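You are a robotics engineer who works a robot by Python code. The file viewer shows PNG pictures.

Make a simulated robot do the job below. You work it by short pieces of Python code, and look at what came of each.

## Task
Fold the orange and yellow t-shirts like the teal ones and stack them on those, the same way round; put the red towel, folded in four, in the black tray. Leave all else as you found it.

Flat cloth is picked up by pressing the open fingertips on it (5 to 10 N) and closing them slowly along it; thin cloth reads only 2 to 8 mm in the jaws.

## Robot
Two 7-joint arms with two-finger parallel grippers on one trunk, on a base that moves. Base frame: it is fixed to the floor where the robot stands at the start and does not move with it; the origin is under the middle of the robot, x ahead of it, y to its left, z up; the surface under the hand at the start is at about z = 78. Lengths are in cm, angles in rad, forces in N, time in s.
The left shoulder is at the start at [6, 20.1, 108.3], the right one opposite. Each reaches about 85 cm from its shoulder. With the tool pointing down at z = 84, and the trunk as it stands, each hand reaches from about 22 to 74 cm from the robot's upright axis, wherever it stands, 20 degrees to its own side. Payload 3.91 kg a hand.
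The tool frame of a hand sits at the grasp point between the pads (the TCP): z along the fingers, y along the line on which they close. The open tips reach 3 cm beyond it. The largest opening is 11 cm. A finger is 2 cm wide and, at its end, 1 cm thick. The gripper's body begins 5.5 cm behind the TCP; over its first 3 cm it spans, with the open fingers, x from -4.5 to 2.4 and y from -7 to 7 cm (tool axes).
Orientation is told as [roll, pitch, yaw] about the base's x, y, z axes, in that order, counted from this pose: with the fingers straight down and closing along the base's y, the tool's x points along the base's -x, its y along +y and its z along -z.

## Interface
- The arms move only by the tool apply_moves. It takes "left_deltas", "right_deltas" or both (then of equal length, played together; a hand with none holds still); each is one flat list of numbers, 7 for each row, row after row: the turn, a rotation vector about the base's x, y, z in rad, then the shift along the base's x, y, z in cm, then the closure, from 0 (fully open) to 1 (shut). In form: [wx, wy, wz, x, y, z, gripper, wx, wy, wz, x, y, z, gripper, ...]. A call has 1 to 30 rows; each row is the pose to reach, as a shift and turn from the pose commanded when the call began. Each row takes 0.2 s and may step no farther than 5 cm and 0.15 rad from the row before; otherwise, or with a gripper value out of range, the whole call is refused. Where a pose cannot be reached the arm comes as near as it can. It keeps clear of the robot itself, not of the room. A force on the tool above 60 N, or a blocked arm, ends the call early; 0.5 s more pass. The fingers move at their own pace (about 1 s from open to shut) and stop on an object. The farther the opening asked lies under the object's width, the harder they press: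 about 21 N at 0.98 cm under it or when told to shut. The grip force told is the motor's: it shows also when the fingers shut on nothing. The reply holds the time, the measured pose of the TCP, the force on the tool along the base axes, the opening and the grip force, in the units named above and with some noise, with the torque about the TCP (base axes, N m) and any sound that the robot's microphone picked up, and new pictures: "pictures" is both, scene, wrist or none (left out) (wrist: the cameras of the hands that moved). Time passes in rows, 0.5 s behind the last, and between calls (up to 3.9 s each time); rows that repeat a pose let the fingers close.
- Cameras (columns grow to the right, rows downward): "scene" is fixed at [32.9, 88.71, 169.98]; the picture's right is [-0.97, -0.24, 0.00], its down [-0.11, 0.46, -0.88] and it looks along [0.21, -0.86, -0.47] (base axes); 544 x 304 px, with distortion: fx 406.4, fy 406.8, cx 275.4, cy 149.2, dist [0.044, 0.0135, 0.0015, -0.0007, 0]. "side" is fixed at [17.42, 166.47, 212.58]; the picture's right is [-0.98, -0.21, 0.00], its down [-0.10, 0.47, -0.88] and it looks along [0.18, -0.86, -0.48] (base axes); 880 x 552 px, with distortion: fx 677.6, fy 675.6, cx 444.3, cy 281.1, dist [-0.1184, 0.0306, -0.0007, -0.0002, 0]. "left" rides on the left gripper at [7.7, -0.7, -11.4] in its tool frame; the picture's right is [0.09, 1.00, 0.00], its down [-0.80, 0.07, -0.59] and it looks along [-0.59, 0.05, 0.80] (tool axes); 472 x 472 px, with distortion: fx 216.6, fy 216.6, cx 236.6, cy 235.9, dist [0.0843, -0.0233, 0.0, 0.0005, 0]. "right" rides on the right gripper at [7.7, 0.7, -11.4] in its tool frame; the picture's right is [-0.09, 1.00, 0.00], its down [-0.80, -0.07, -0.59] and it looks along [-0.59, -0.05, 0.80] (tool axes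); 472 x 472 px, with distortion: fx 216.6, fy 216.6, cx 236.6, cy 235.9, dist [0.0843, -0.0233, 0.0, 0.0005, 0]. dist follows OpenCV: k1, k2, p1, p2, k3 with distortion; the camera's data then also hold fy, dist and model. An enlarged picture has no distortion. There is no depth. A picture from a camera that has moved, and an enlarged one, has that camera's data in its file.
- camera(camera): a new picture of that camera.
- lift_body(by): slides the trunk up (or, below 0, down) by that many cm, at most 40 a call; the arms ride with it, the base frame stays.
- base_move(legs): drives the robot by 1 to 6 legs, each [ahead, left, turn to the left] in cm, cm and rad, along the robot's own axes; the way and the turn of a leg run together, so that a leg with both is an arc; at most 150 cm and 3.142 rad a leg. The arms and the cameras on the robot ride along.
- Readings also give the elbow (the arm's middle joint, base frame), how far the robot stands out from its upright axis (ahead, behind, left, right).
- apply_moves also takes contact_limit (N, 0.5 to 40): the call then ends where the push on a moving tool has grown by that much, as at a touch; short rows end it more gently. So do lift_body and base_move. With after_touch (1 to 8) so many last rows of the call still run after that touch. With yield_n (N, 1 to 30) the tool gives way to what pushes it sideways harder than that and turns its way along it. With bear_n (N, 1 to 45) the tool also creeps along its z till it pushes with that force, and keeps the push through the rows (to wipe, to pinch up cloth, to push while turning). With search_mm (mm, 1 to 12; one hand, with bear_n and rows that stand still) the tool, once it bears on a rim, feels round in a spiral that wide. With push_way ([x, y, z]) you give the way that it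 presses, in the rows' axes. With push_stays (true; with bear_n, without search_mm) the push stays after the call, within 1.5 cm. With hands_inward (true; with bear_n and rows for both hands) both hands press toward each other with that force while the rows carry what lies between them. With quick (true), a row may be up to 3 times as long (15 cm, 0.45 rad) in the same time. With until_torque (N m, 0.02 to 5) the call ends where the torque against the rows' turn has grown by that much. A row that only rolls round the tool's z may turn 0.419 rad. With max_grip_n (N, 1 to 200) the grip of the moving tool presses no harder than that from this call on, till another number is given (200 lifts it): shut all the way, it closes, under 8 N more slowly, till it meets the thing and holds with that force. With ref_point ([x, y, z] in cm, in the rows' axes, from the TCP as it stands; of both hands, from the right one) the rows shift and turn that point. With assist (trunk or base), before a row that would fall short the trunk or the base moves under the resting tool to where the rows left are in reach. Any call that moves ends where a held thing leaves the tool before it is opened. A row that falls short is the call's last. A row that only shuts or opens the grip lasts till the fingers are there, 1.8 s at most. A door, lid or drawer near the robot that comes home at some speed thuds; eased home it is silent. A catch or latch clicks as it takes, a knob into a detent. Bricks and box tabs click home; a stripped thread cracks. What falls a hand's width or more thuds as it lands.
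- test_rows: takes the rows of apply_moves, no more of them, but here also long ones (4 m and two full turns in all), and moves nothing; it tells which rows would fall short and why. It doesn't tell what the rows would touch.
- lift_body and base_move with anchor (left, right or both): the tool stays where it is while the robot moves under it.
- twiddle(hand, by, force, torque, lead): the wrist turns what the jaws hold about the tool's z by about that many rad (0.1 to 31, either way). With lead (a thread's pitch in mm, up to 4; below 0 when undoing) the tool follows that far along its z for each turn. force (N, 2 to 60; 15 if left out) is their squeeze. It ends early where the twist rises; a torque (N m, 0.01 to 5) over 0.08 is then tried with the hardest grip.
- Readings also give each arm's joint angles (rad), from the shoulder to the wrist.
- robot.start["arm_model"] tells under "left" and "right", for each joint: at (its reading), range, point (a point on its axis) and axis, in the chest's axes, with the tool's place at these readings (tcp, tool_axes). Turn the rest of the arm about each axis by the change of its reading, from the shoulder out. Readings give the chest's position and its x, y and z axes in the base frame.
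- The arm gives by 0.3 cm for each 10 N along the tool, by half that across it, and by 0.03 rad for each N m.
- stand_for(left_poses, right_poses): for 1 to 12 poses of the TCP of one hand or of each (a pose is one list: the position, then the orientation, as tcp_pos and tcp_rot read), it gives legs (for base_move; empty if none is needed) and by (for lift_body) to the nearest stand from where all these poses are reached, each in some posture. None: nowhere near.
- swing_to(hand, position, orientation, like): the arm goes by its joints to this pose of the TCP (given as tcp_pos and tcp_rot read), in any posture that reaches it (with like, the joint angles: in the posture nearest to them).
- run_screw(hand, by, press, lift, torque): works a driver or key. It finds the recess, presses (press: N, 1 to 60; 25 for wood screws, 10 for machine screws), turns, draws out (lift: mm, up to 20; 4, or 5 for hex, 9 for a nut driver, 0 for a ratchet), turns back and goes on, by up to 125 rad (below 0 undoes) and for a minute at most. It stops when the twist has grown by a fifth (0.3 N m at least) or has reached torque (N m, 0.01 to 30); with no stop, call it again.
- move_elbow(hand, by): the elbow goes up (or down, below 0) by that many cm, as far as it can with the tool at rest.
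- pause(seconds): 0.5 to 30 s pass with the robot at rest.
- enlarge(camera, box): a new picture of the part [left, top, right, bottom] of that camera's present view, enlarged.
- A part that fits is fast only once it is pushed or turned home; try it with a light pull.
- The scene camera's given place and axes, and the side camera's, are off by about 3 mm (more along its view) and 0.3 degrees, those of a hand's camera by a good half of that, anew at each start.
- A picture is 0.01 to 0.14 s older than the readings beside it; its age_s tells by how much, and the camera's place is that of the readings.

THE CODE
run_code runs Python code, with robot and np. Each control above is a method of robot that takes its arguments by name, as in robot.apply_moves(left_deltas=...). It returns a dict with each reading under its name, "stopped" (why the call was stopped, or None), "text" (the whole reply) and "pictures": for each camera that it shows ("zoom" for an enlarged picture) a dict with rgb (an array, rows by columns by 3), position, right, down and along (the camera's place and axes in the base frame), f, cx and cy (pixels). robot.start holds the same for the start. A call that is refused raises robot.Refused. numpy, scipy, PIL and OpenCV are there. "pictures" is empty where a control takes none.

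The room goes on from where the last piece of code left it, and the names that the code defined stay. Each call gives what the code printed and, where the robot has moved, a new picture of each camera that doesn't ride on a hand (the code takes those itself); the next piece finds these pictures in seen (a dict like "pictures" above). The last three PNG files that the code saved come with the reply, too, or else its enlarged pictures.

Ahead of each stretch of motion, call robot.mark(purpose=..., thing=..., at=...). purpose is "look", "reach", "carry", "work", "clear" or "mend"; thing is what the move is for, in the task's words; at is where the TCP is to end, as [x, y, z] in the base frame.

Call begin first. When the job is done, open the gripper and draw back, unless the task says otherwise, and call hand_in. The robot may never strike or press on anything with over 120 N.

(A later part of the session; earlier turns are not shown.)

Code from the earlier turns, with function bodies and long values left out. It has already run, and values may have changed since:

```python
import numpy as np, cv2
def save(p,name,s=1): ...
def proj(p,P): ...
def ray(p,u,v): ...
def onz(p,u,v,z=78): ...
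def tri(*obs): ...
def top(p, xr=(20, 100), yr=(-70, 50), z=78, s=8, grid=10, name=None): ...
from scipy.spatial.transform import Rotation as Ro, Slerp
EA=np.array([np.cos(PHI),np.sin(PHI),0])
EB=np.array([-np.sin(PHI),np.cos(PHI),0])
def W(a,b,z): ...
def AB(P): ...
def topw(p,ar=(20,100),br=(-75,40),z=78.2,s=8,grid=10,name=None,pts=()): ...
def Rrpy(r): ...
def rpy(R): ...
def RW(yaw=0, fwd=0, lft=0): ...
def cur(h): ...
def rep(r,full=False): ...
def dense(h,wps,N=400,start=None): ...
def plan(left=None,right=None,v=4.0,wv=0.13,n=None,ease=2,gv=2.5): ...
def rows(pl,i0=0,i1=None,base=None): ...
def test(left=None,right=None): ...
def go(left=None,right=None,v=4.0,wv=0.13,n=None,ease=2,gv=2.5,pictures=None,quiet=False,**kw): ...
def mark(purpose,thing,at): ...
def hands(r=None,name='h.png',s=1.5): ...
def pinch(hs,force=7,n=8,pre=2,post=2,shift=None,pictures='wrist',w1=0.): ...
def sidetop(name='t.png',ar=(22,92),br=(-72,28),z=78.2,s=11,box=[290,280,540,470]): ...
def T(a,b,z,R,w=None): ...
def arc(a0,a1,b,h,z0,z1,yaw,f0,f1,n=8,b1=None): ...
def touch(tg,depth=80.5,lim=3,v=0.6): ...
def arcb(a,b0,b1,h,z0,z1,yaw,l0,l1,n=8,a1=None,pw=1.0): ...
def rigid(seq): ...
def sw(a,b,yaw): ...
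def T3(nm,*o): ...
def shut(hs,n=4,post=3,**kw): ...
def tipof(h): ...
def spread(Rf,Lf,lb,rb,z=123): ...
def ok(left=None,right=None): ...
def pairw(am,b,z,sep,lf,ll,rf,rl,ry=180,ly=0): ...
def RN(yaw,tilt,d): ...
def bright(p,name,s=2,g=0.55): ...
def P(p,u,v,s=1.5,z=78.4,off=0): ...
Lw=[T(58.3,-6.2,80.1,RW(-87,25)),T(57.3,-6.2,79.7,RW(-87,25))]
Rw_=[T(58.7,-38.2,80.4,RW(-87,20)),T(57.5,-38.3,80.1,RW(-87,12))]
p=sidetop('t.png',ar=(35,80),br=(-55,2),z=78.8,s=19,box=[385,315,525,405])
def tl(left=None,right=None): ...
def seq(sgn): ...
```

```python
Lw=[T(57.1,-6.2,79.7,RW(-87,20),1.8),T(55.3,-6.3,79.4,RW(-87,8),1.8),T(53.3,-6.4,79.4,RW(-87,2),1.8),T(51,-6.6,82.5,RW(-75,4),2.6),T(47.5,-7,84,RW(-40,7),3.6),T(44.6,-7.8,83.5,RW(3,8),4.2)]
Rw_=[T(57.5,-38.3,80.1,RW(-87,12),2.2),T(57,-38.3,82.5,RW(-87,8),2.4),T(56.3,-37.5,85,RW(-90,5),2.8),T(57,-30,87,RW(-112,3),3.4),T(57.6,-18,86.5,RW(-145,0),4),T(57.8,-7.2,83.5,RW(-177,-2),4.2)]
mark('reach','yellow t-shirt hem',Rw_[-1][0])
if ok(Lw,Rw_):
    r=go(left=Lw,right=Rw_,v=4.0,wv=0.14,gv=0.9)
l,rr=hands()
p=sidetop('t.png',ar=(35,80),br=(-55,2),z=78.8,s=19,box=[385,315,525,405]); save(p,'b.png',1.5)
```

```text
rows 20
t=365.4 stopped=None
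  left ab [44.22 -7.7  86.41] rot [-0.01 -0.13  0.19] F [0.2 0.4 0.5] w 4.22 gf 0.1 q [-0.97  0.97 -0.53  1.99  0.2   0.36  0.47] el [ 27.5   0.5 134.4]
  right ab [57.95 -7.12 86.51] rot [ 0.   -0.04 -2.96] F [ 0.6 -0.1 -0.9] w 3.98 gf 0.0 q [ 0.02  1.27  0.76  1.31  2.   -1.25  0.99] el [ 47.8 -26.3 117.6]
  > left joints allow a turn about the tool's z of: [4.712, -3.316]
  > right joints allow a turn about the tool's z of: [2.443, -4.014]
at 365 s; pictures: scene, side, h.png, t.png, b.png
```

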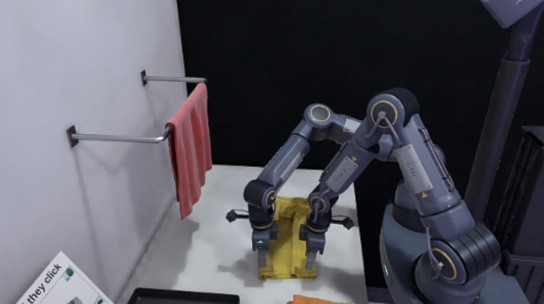

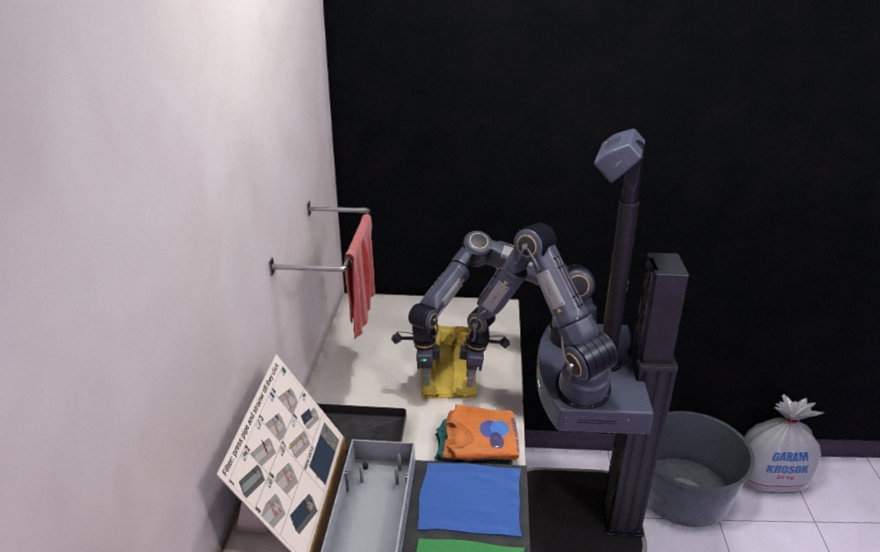

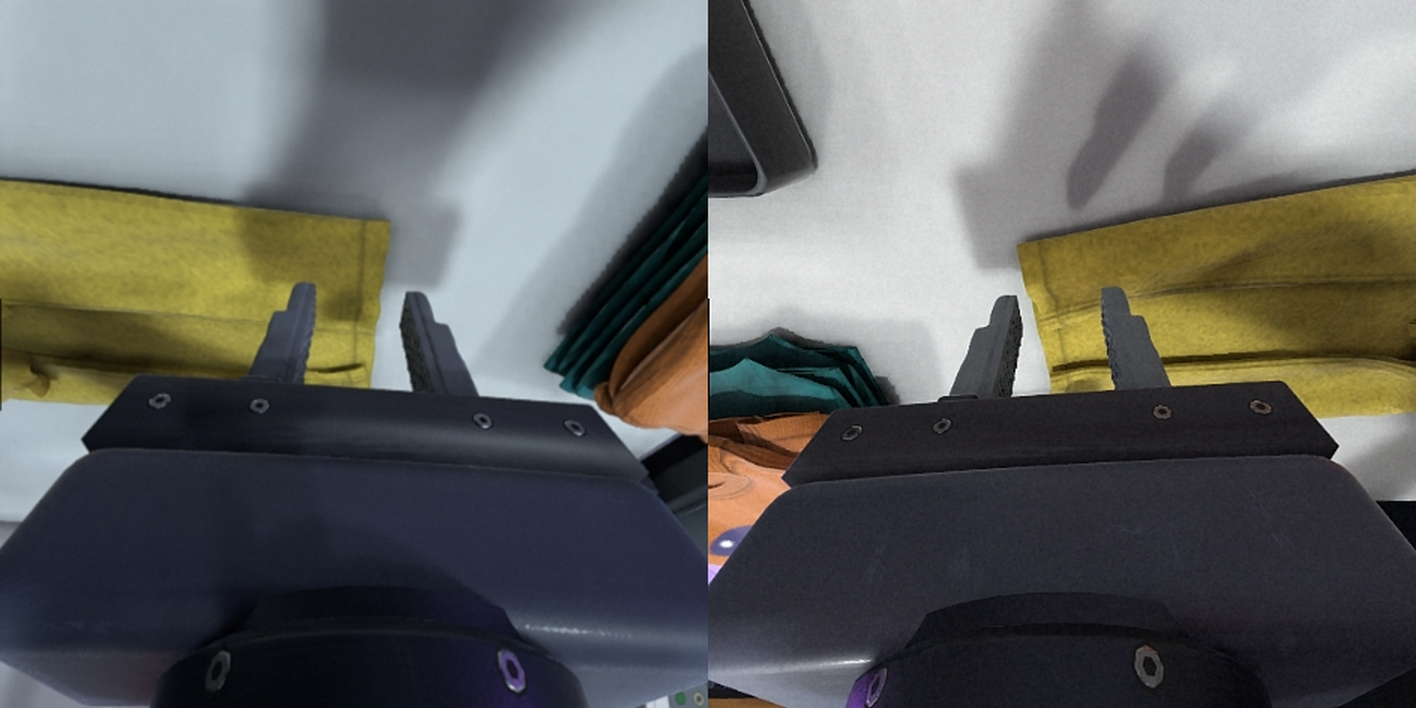

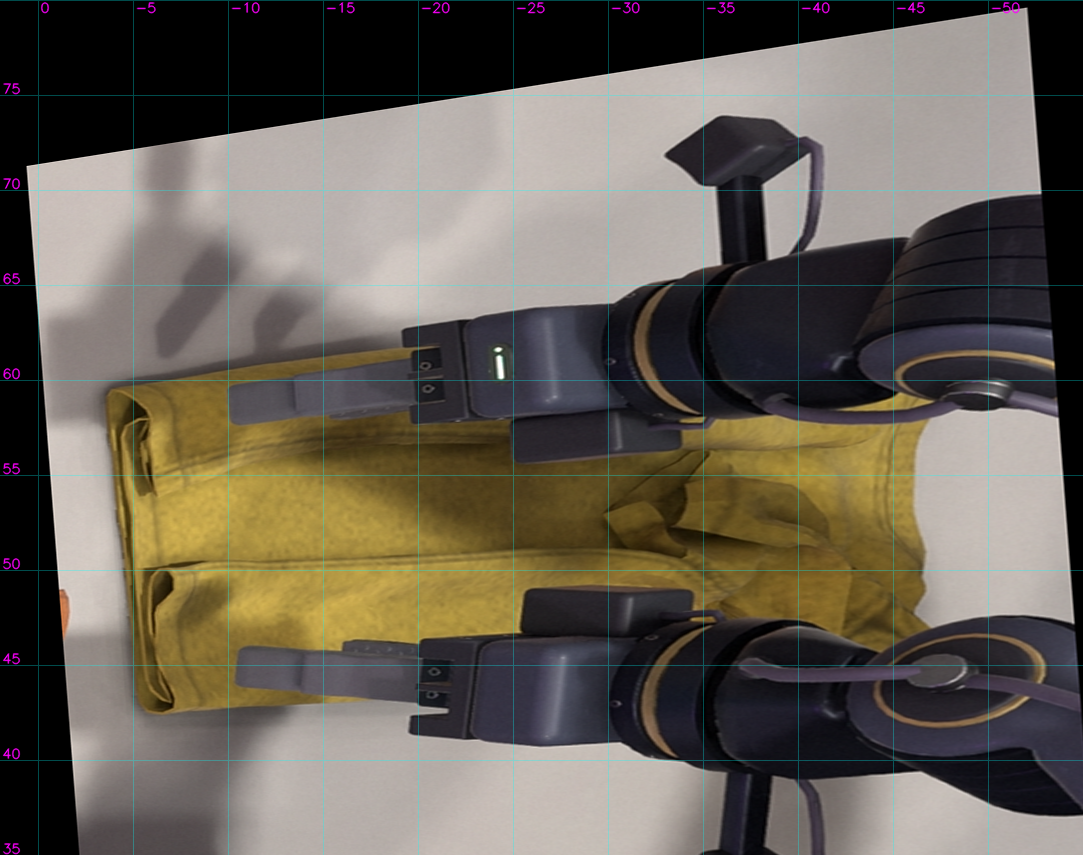

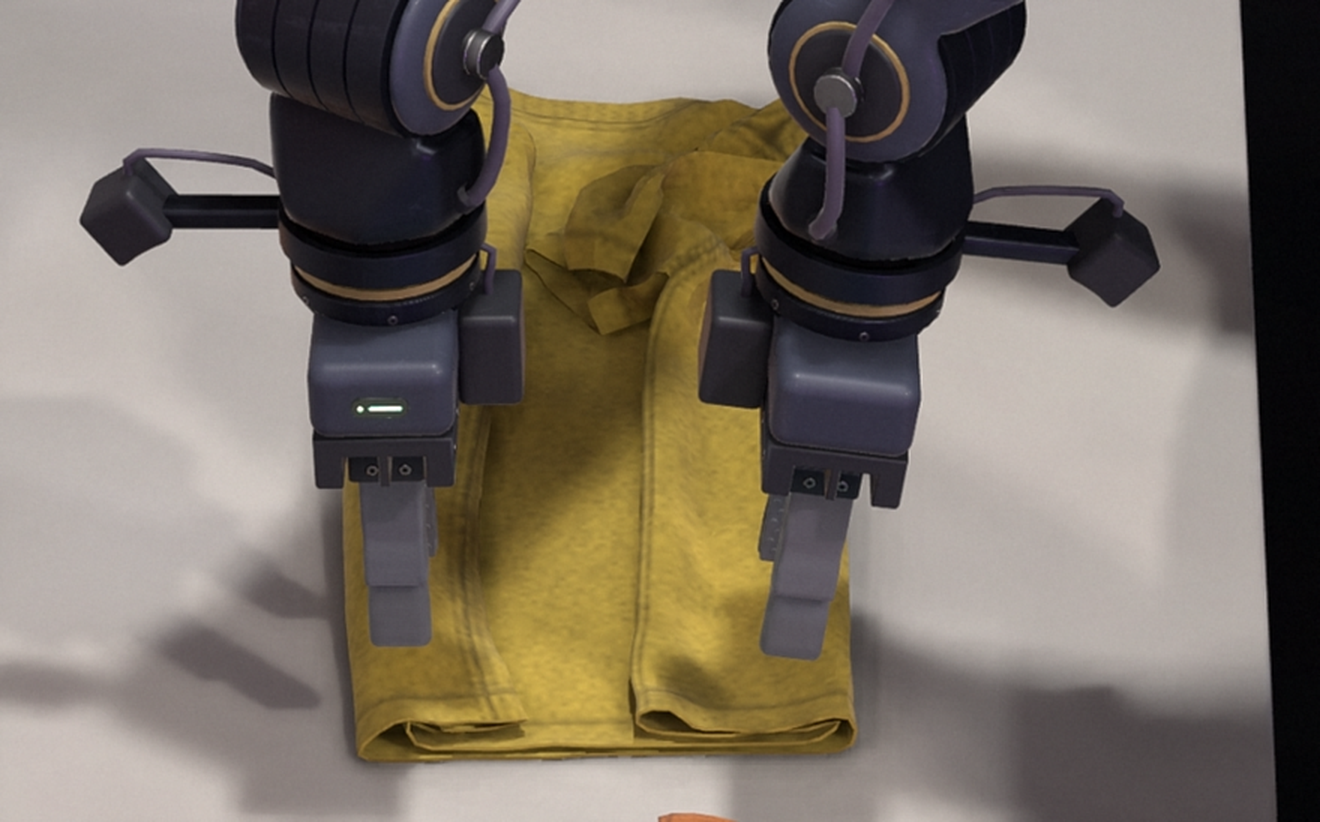

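```python
print(P(l,389,222,z=78.8),P(l,381,290,z=78.8),P(rr,1018,243,off=708,z=78.8),P(rr,1030,295,off=708,z=78.8))
print(P(l,5,180,z=78.9),P(rr,1412,171,off=708,z=78.9))
```

```text
[42.  -6.3 78.8] [46.3 -5.9 78.8] [59.5 -4.6 78.8] [56.1 -4.9 78.8]
[ 43.2 -25.2  78.9] [ 62.  -24.2  78.9]
at 365 s; pictures: none, as the robot has not moved
```

```python
RL=RW(3,6,-5); RR=RW(-177,-1,-5)
Lw=[T(44.3,-7.35,80.0,RL,4.2)]; Rw_=[T(57.8,-6.1,80.0,RR,4.3)]
mark('reach','yellow t-shirt hem',W(57.8,-6.1,81.3))
if ok(Lw,Rw_):
    r=go(left=Lw,right=Rw_,v=2.0,ease=1,quiet=True)
    pl_=AB(cur('left')[0]); pr_=AB(cur('right')[0])
    r=touch(dict(left=(pl_[0],pl_[1],80.7),right=(pr_[0],pr_[1],80.7)),lim=3,v=0.6)
    print(tipof('left'),tipof('right'))
    l0,r0=hands(name='a.png')
    uF=0.058*EA-0.998*EB
    r=pinch(['left','right'],force=6,n=8,pre=2,post=2,shift={'left':1.75*uF,'right':1.75*uF})
    l,rr=hands(r); print(tipof('left'),tipof('right'))
```

```text
rows 4
t=368.0 stopped=stopped in row 4 (left hand): the force on the tool changed by as much as was asked; the commanded pose now lies on the row's line, as far along as the tool got
  left ab [43.91 -7.1  81.33] rot [-0.09 -0.1   0.19] F [ 0.5 -0.1  3.6] w 4.21 gf 0.1 q [-0.75  1.04 -0.38  2.    0.21  0.18  0.37] el [ 32.7   3.3 131.4]
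  right ab [57.77 -5.87 81.32] rot [ 0.09 -0.02 -2.95] F [0.7 0.2 0.7] w 4.29 gf 0.1 q [-0.05  1.38  0.67  1.25  1.93 -1.22  1.05] el [ 48.2 -22.8 115.1]
  > left joints allow a turn about the tool's z of: [4.712, -3.491]
  > right joints allow a turn about the tool's z of: [2.269, -4.014]
  > stopped in row 4 (left hand): the force on the tool changed by as much as was asked; the commanded pose now lies on the row's line, as far along as the tool got
[44.24 -7.35 78.36] [57.73 -6.14 78.33]
t=370.6 stopped=None
  left ab [44.1  -8.77 81.35] rot [-0.09 -0.11  0.19] F [0.  1.6 5.8] w 0.83 gf 3.3 q [-0.79  1.06 -0.37  1.97  0.23  0.2   0.39] el [ 32.4   2.2 131.2]
  right ab [57.98 -7.45 81.36] rot [ 0.09 -0.02 -2.95] F [0.2 1.7 5.7] w 0.77 gf 4.7 q [-0.02  1.36  0.66  1.27  1.93 -1.21  1.03] el [ 48.3 -24.1 115.3]
  > left joints allow a turn about the tool's z of: [4.712, -3.491]
  > right joints allow a turn about the tool's z of: [2.443, -4.014]
[44.44 -9.03 78.38] [57.93 -7.72 78.37]
at 371 s; pictures: scene, side, a.png, h.png
```

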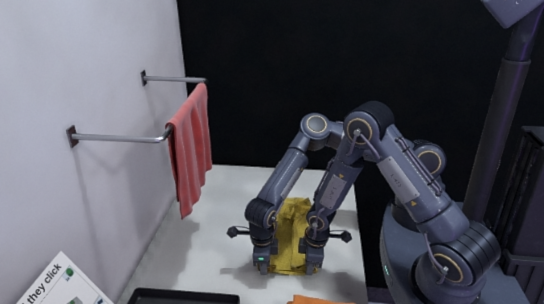

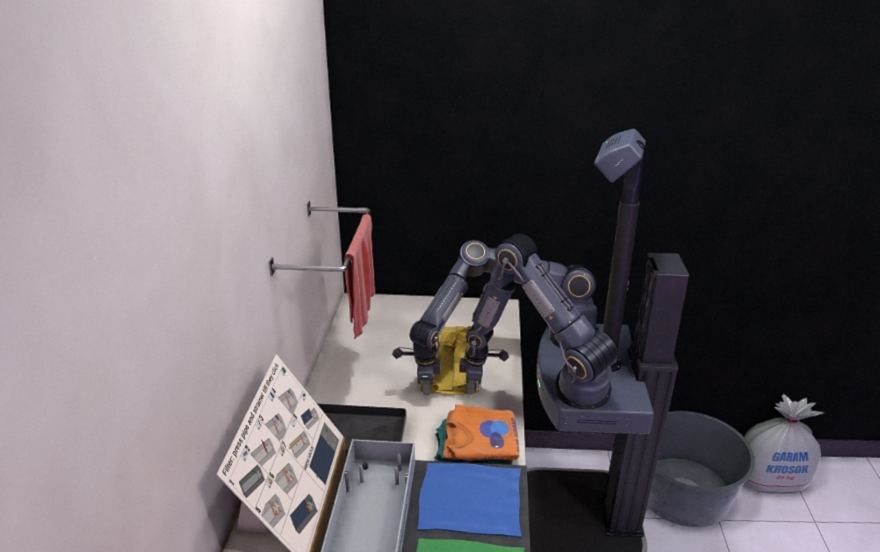

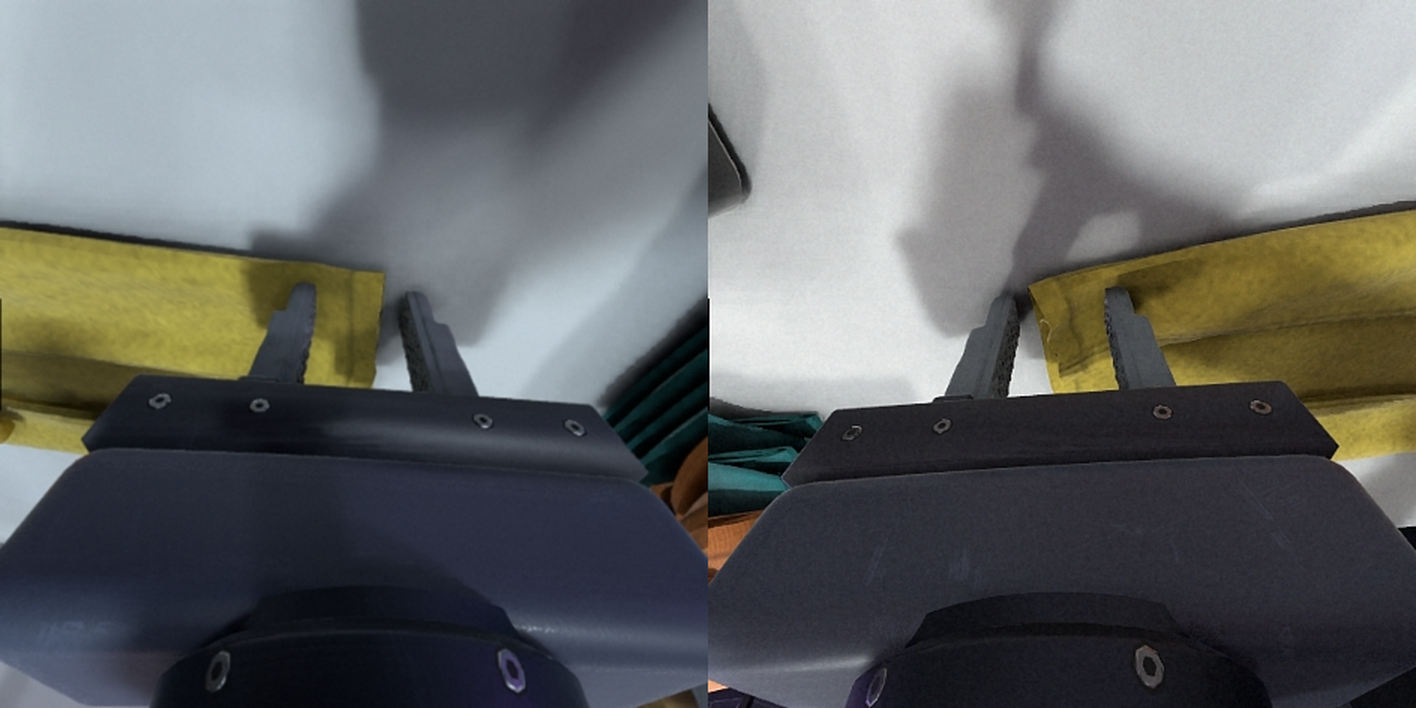

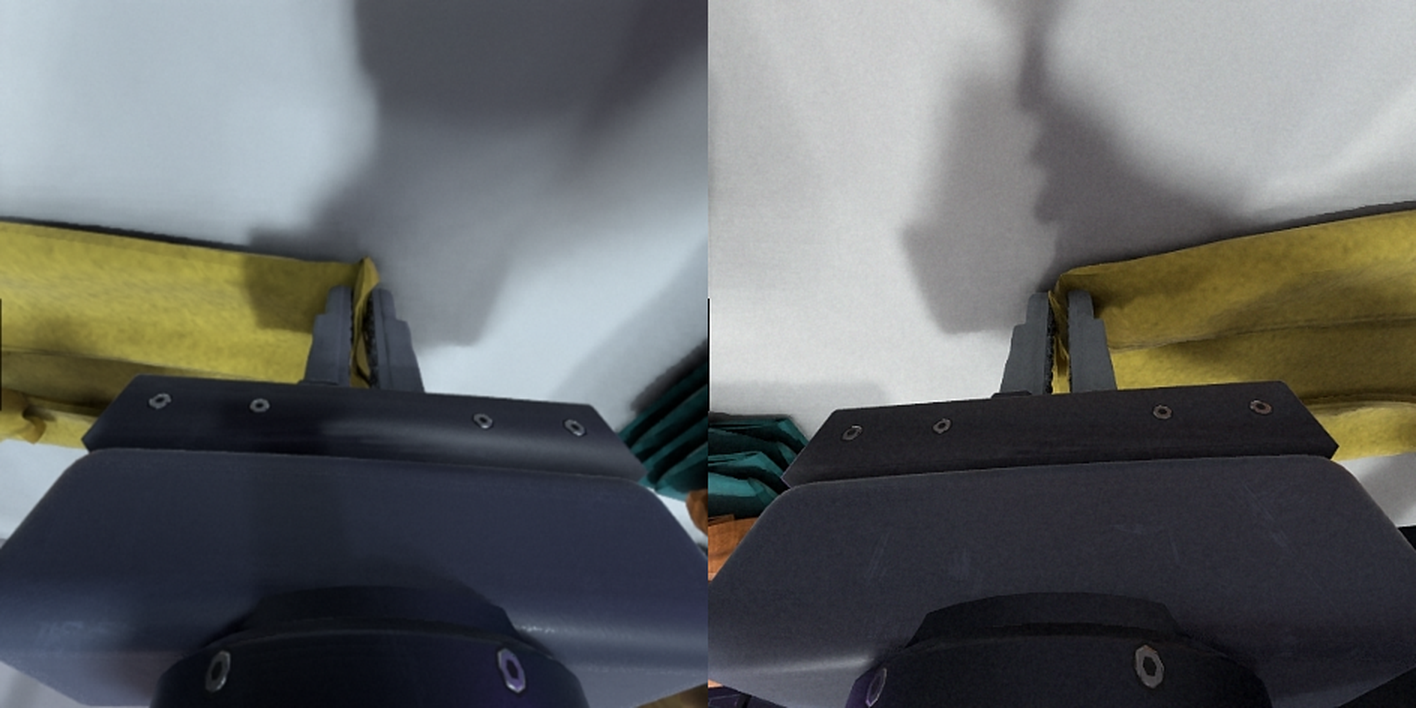

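```python
def halfarc(a0,b0,a1,b1,h,z0,z1,yaw,f0,f1,l0,l1,n=8):
    out=[]
    for i in range(1,n+1):
        th=np.pi*i/n; s=(1-np.cos(th))/2
        out.append(T(a0+(a1-a0)*s,b0+(b1-b0)*s,z0+(z1-z0)*s+h*np.sin(th),RW(yaw,f0+(f1-f0)*i/n,l0+(l1-l0)*i/n)))
    return out
Lw=halfarc(44.44,-9.03,46.8,-39.2,11,78.4,81.6,3,6,12,-5,12)
Rw_=halfarc(57.93,-7.72,60.4,-38.0,11,78.4,81.6,-177,-1,-3,-5,12)
mark('work','yellow t-shirt',Rw_[-1][0])
if ok(Lw,Rw_):
    r=go(left=Lw,right=Rw_,v=2.6,wv=0.1)
l,rr=hands()
p=sidetop('t.png',ar=(35,80),br=(-55,2),z=78.8,s=19,box=[385,315,525,405]); save(p,'b.png',1.5)
```

```text
rows 19
t=375.4 stopped=None
  left ab [ 46.13 -40.02  84.31] rot [ 0.21 -0.21  0.16] F [0.1 0.3 0.5] w 0.38 gf 18.7 q [-1.14  1.79 -0.58  0.39  0.15  1.4   1.1 ] el [ 27.5 -15.4 111.9]
  right ab [ 60.49 -38.89  84.17] rot [-0.21 -0.04 -2.95] F [ 0.2 -0.1 -0.9] w 0.42 gf 21.3 q [ 0.74  1.11  0.85  1.29  2.15 -1.19  0.21] el [ 40.7 -47.8 115.6]
  > left joints allow a turn about the tool's z of: [4.189, -1.92]
  > right joints allow a turn about the tool's z of: [3.142, -1.571]
at 375 s; pictures: scene, side, h.png, t.png, b.png
```

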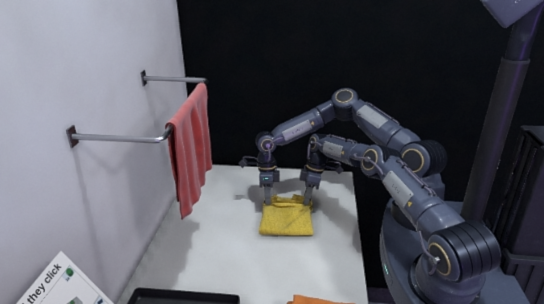

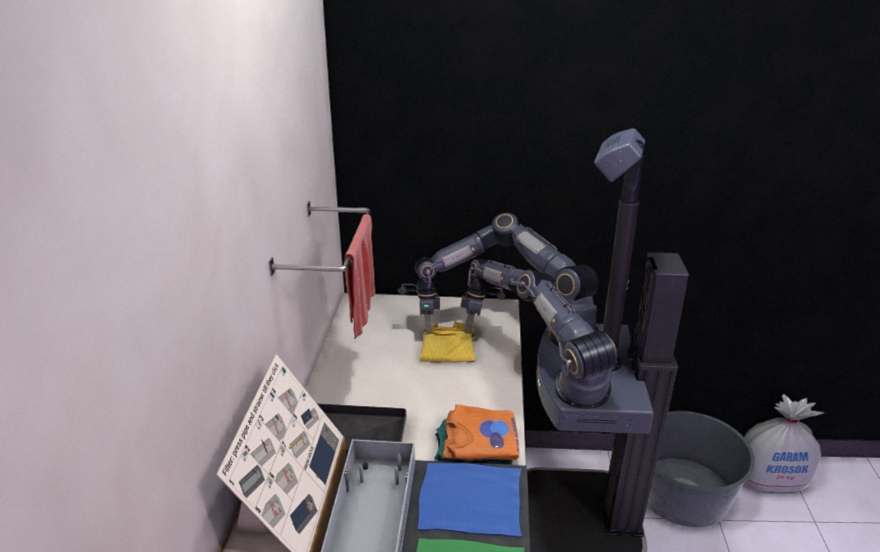

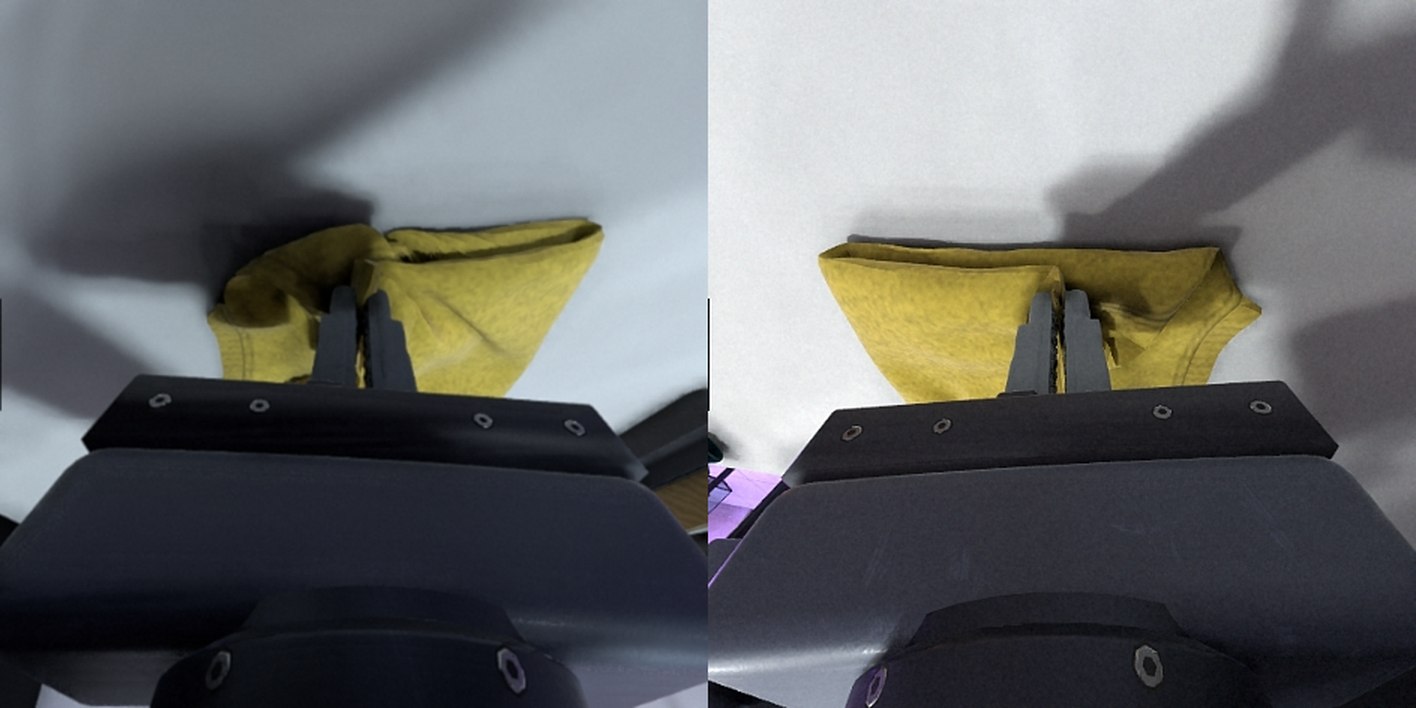

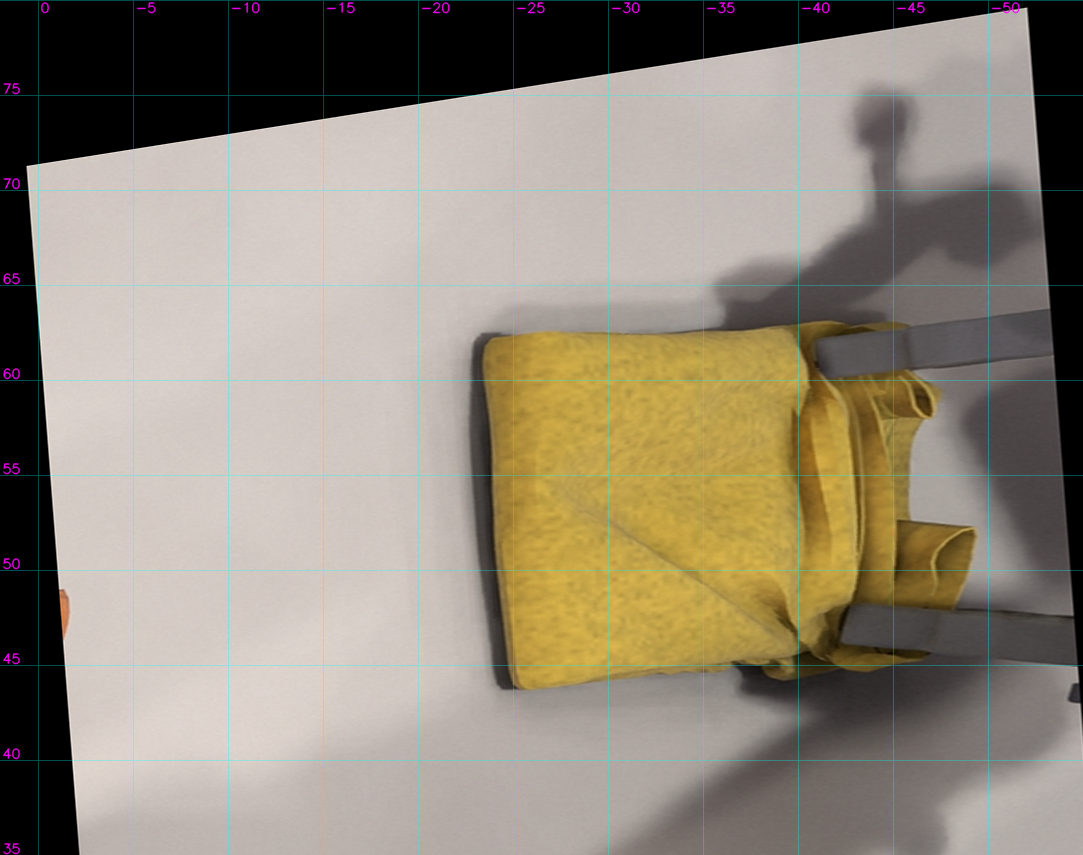

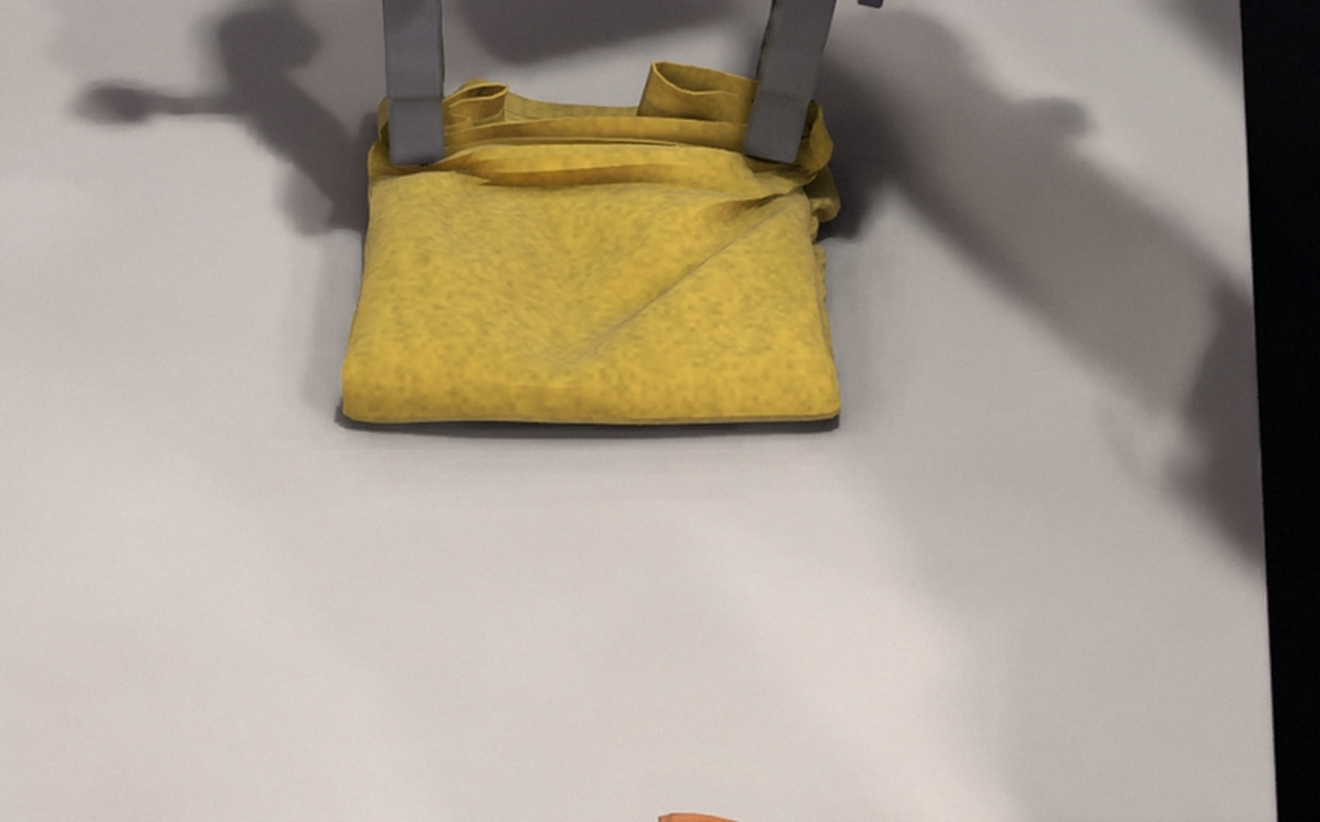

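```python
Lw=[T(46.8,-41.0,81.3,RW(3,12,5),0),T(46.8,-41.2,81.3,RW(3,12,3),1.8),T(47.0,-44,81.6,RW(3,12,-5),1.8),T(47.2,-46,82.2,RW(3,12,-10),1.8),T(47.2,-45,86,RW(3,12,-10),2.8),T(46.5,-36,87.5,RW(4,10,-7),4.2),T(45.9,-27.2,84,RW(4,7,-6),5.0)]
Rw_=[T(60.5,-40.1,81.0,RW(-177,-3,5),0),T(60.5,-40.3,81.0,RW(-177,-3,3),1.8),T(60.7,-43.1,81.2,RW(-177,-3,-5),1.8),T(60.9,-45.1,81.8,RW(-177,-3,-10),1.8),T(61,-44,86,RW(-177,-3,-10),2.8),T(60.7,-35,87.5,RW(-176,-2,-7),4.2),T(60.4,-26,84,RW(-176,-1,-6),5.0)]
mark('work','yellow t-shirt',Rw_[3][0])
if ok(Lw,Rw_):
    r=go(left=Lw[:4],right=Rw_[:4],v=1.3,wv=0.08,gv=0.8,quiet=True)
    mark('reach','folded yellow t-shirt',Rw_[-1][0])
    r=go(left=Lw[4:],right=Rw_[4:],v=3.8)
l,rr=hands()
p=sidetop('t.png',ar=(35,80),br=(-55,2),z=78.8,s=19,box=[385,315,525,405]); save(p,'b.png',1.5)
```

```text
rows 9
t=380.1 stopped=None
  left ab [ 45.45 -26.84  87.01] rot [-0.11 -0.12  0.21] F [0.2 0.  0.4] w 4.93 gf 0.0 q [-1.11  1.21 -0.43  1.49  0.28  0.62  0.73] el [ 26.7  -7.3 129.4]
  right ab [ 60.49 -25.7   87.03] rot [ 0.1  -0.02 -2.94] F [ 0.8  0.2 -0.9] w 4.93 gf 0.0 q [ 0.34  1.09  0.72  1.42  1.95 -1.25  0.71] el [ 45.2 -37.4 119.9]
  > left joints allow a turn about the tool's z of: [4.712, -2.793]
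  > right joints allow a turn about the tool's z of: [2.793, -3.665]
at 380 s; pictures: scene, side, h.png, t.png, b.png
```

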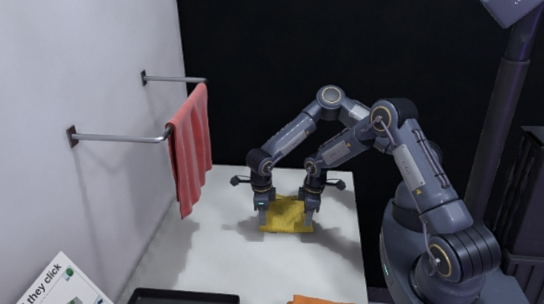

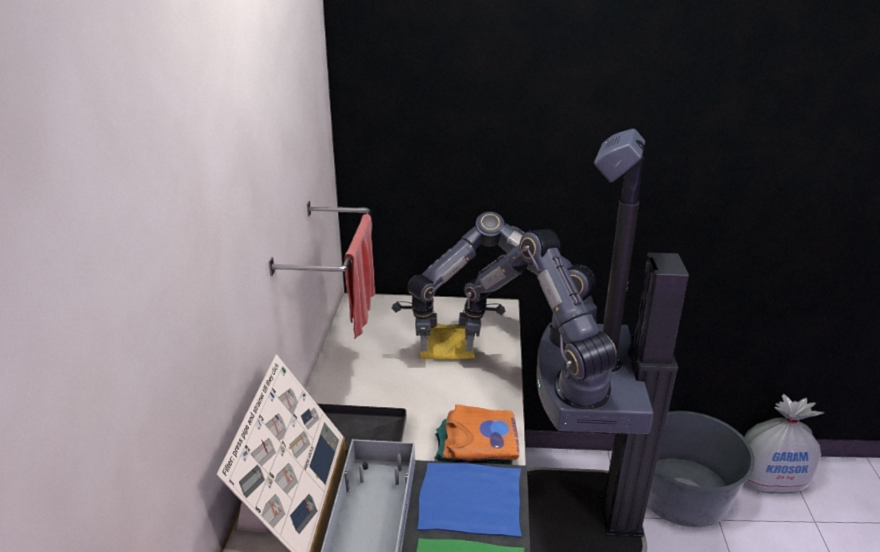

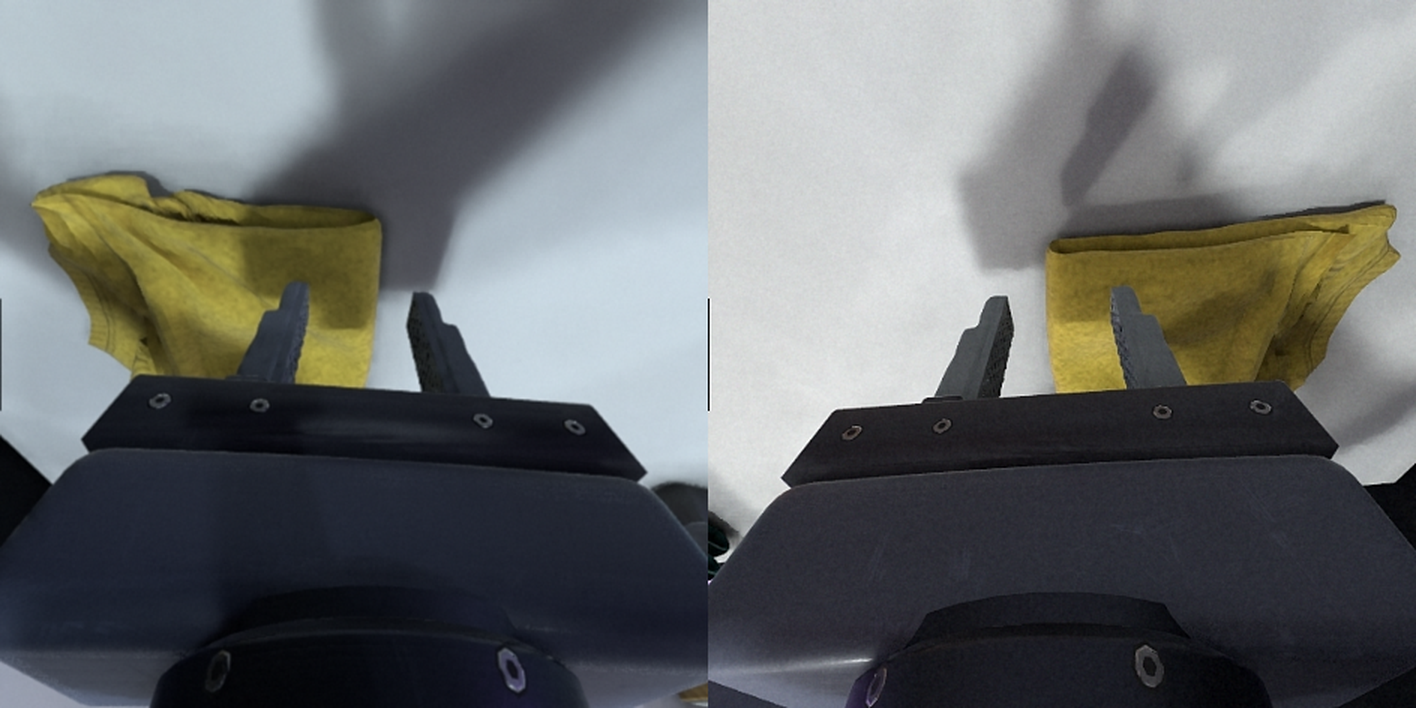

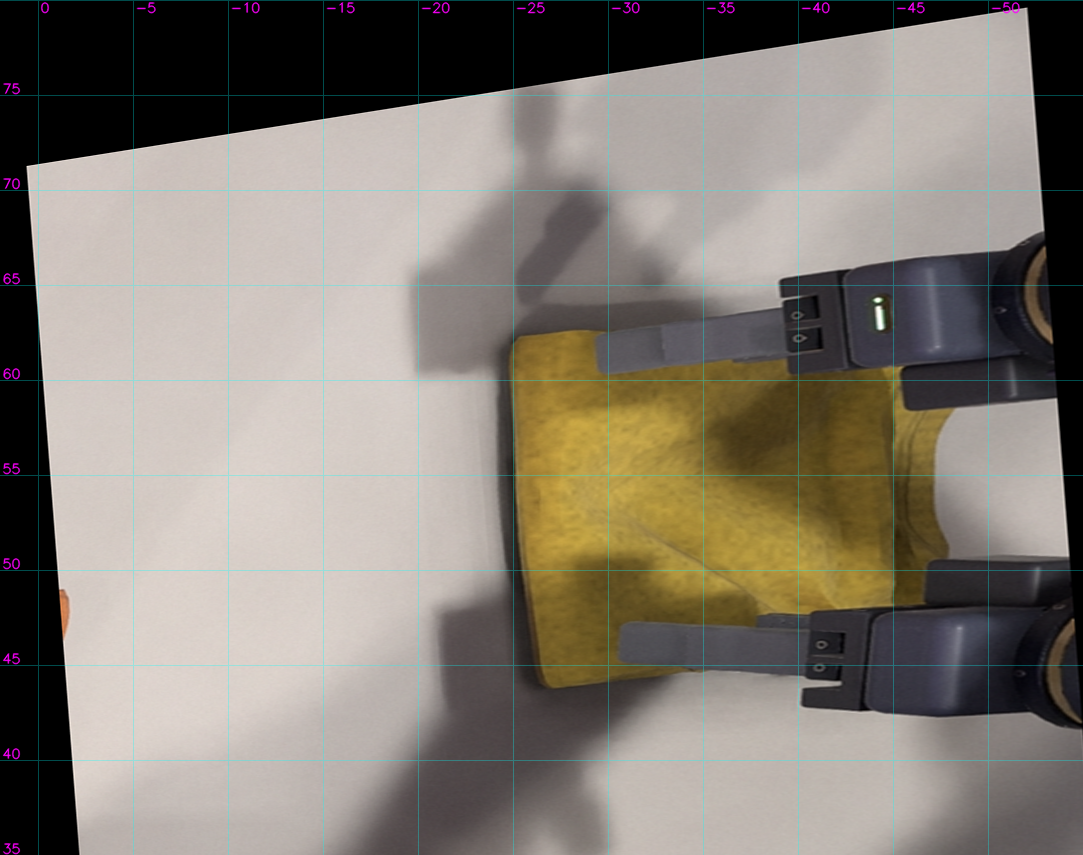

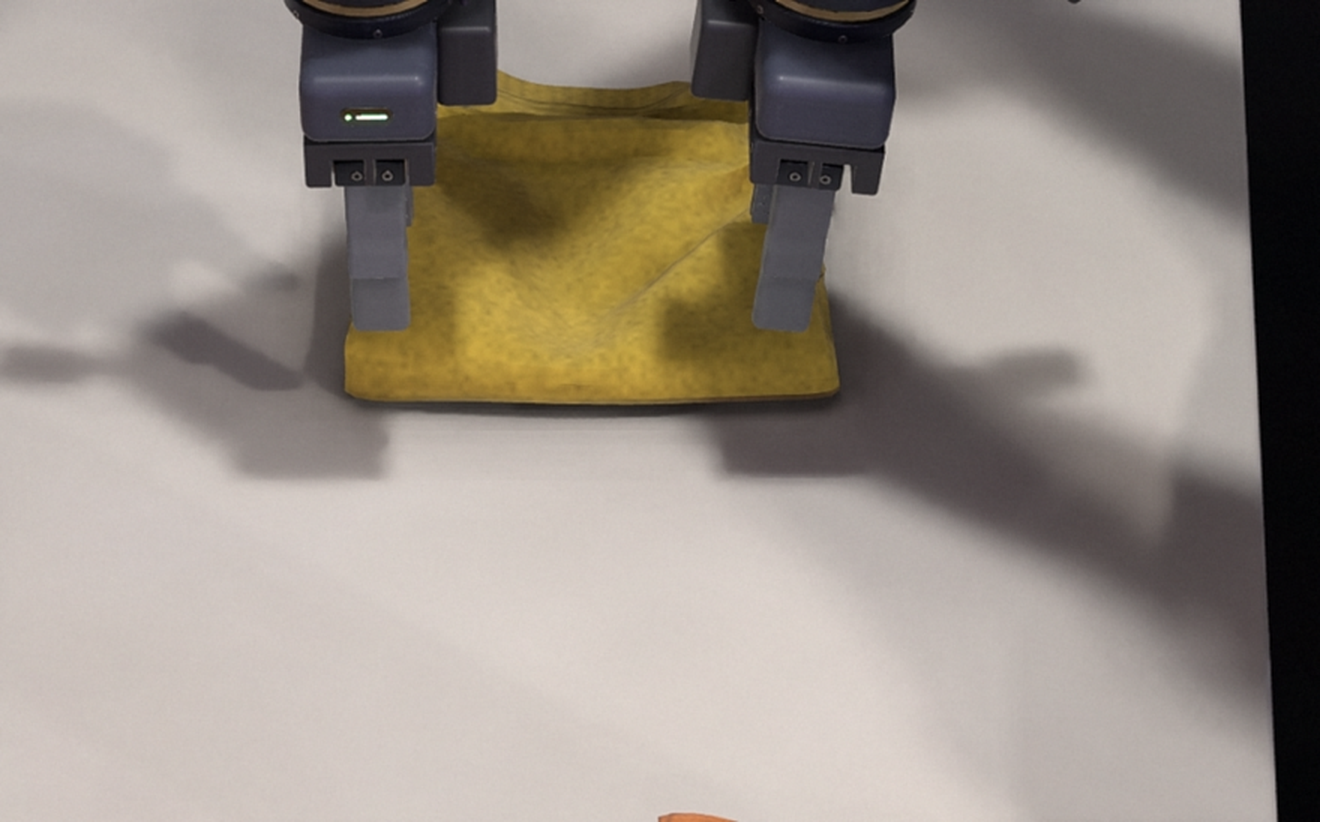

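```python
print(P(l,381,222,z=79.2),P(l,377,300,z=79.2),P(rr,1046,250,off=708,z=79.2),P(rr,1047,310,off=708,z=79.2))
i1=topw(rr,ar=(38,68),br=(-52,-20),z=79.2,s=18,grid=5); i2=topw(l,ar=(38,68),br=(-52,-20),z=79.2,s=18,grid=5)
save(np.hstack([i2,i1]),'a.png')
ps=sidetop('t.png',ar=(25,60),br=(0,32),z=84.5,s=26,box=[420,390,540,475]); save(ps,'b.png',1.3)
```

```text
[ 43.3 -26.7  79.2] [ 48.2 -25.9  79.2] [ 61.7 -25.5  79.2] [ 57.7 -25.4  79.2]
at 380 s; pictures: a.png, t.png, b.png
```

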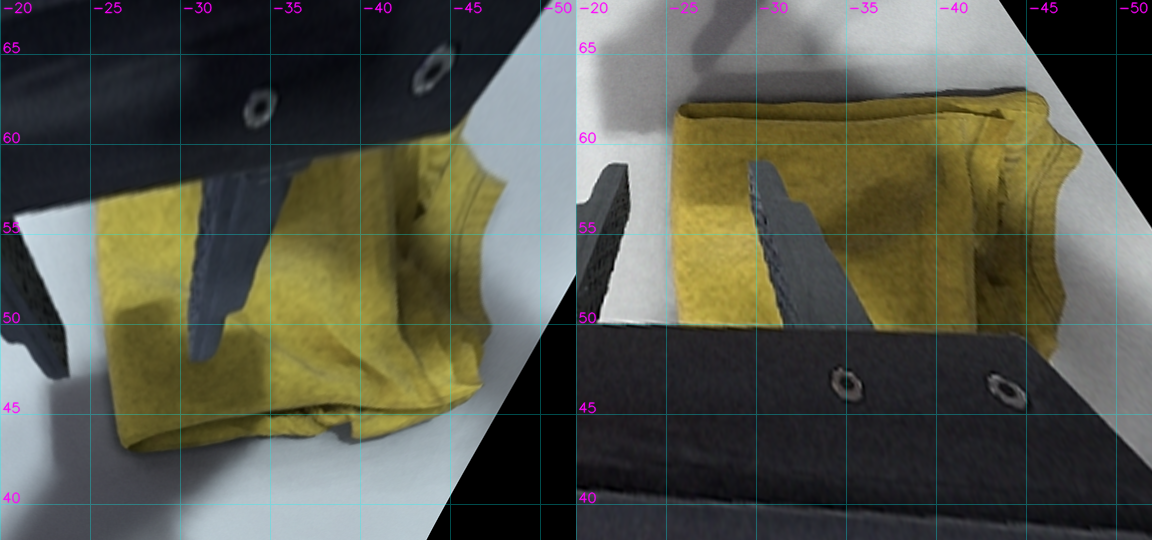

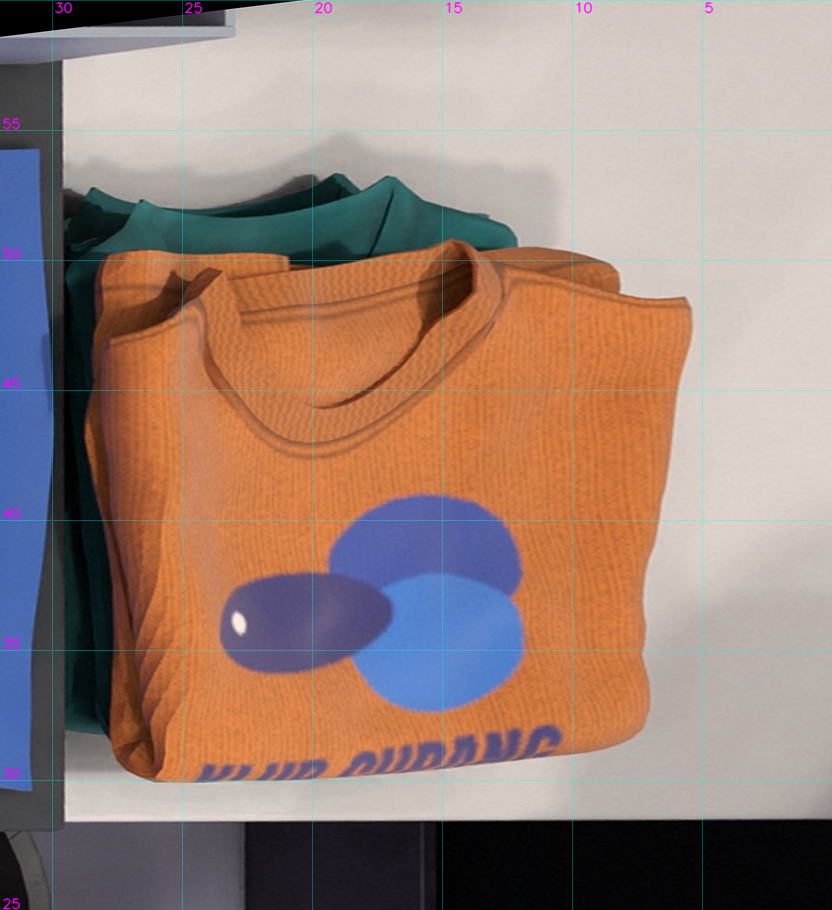

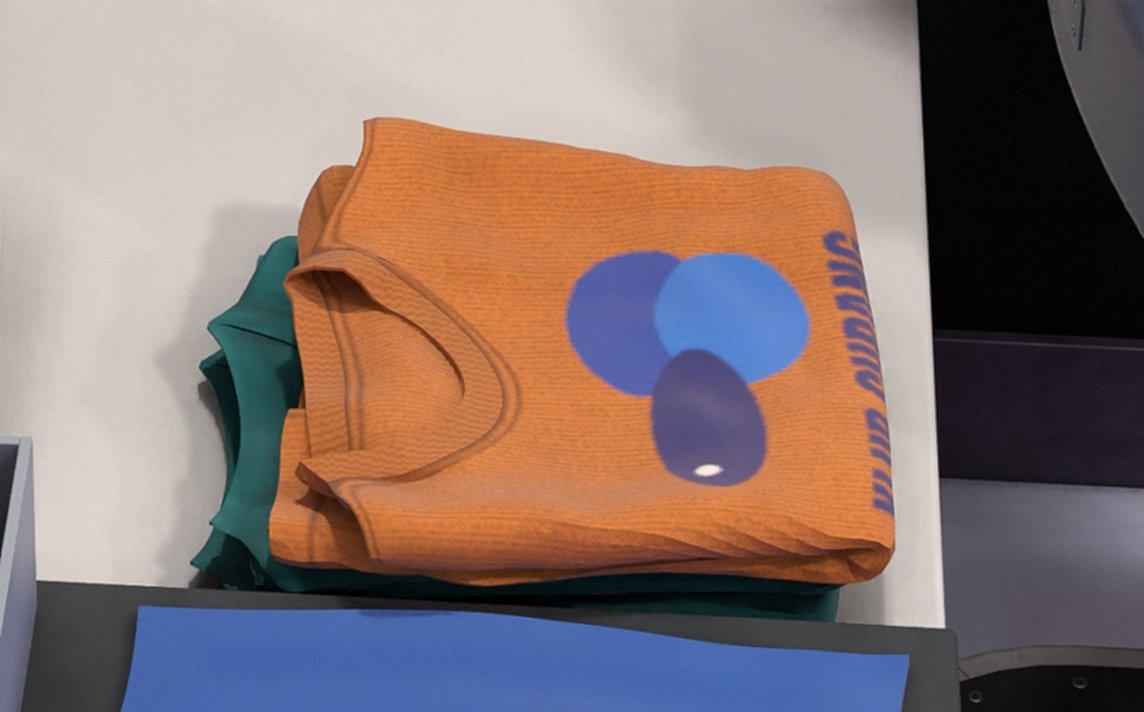

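```python
RL=RW(4,6,-6); RR=RW(-176,-1,-6)
Lw=[T(45.4,-28.3,80.4,RL,5.0)]; Rw_=[T(60.1,-27.25,80.4,RR,5.0)]
mark('reach','folded yellow t-shirt',W(60.1,-27.2,81.5))
if ok(Lw,Rw_):
    r=go(left=Lw,right=Rw_,v=2.0,ease=1,quiet=True)
    pl_=AB(cur('left')[0]); pr_=AB(cur('right')[0])
    r=touch(dict(left=(pl_[0],pl_[1],80.8),right=(pr_[0],pr_[1],80.8)),lim=3,v=0.6)
    print(tipof('left'),tipof('right'))
    l0,r0=hands(name='a.png')
    uF=0.07*EA-0.998*EB
    r=pinch(['left','right'],force=5,n=8,pre=2,post=3,shift={'left':1.9*uF,'right':1.9*uF})
    l,rr=hands(r); print(tipof('left'),tipof('right'))
```

```text
rows 5
t=383.0 stopped=stopped in row 5 (right hand): the force on the tool changed by as much as was asked; the commanded pose now lies on the row's line, as far along as the tool got
  left ab [ 45.09 -27.99  81.52] rot [-0.12 -0.1   0.21] F [0.4 0.3 2.3] w 4.93 gf 0.1 q [-1.07  1.34 -0.39  1.43  0.3   0.55  0.74] el [ 28.7  -8.9 125.7]
  right ab [ 60.13 -26.85  81.58] rot [ 0.1  -0.02 -2.94] F [1.1 0.4 2.1] w 4.93 gf 0.0 q [ 0.36  1.17  0.66  1.42  1.89 -1.15  0.73] el [ 45.99 -37.6  117.2 ]
  > left joints allow a turn about the tool's z of: [4.712, -2.793]
  > right joints allow a turn about the tool's z of: [2.793, -3.665]
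  > stopped in row 5 (right hand): the force on the tool changed by as much as was asked; the commanded pose now lies on the row's line, as far along as the tool got
[ 45.4  -28.33  78.55] [ 60.09 -27.17  78.6 ]
t=385.7 stopped=None
  left ab [ 45.29 -29.79  81.69] rot [-0.11 -0.1   0.21] F [0.3 1.4 5.1] w 0.9 gf 18.8 q [-1.09  1.37 -0.4   1.35  0.29  0.6   0.77] el [ 28.3  -9.9 124.9]
  right ab [ 60.29 -28.7   81.74] rot [ 0.1  -0.02 -2.94] F [0.3 1.5 4.2] w 0.9 gf 17.2 q [ 0.4   1.15  0.66  1.42  1.89 -1.15  0.69] el [ 45.6 -38.8 117.4]
  > left joints allow a turn about the tool's z of: [4.712, -2.618]
  > right joints allow a turn about the tool's z of: [2.793, -3.665]
[ 45.62 -30.1   78.72] [ 60.24 -29.02  78.76]
at 386 s; pictures: scene, side, a.png, h.png
```

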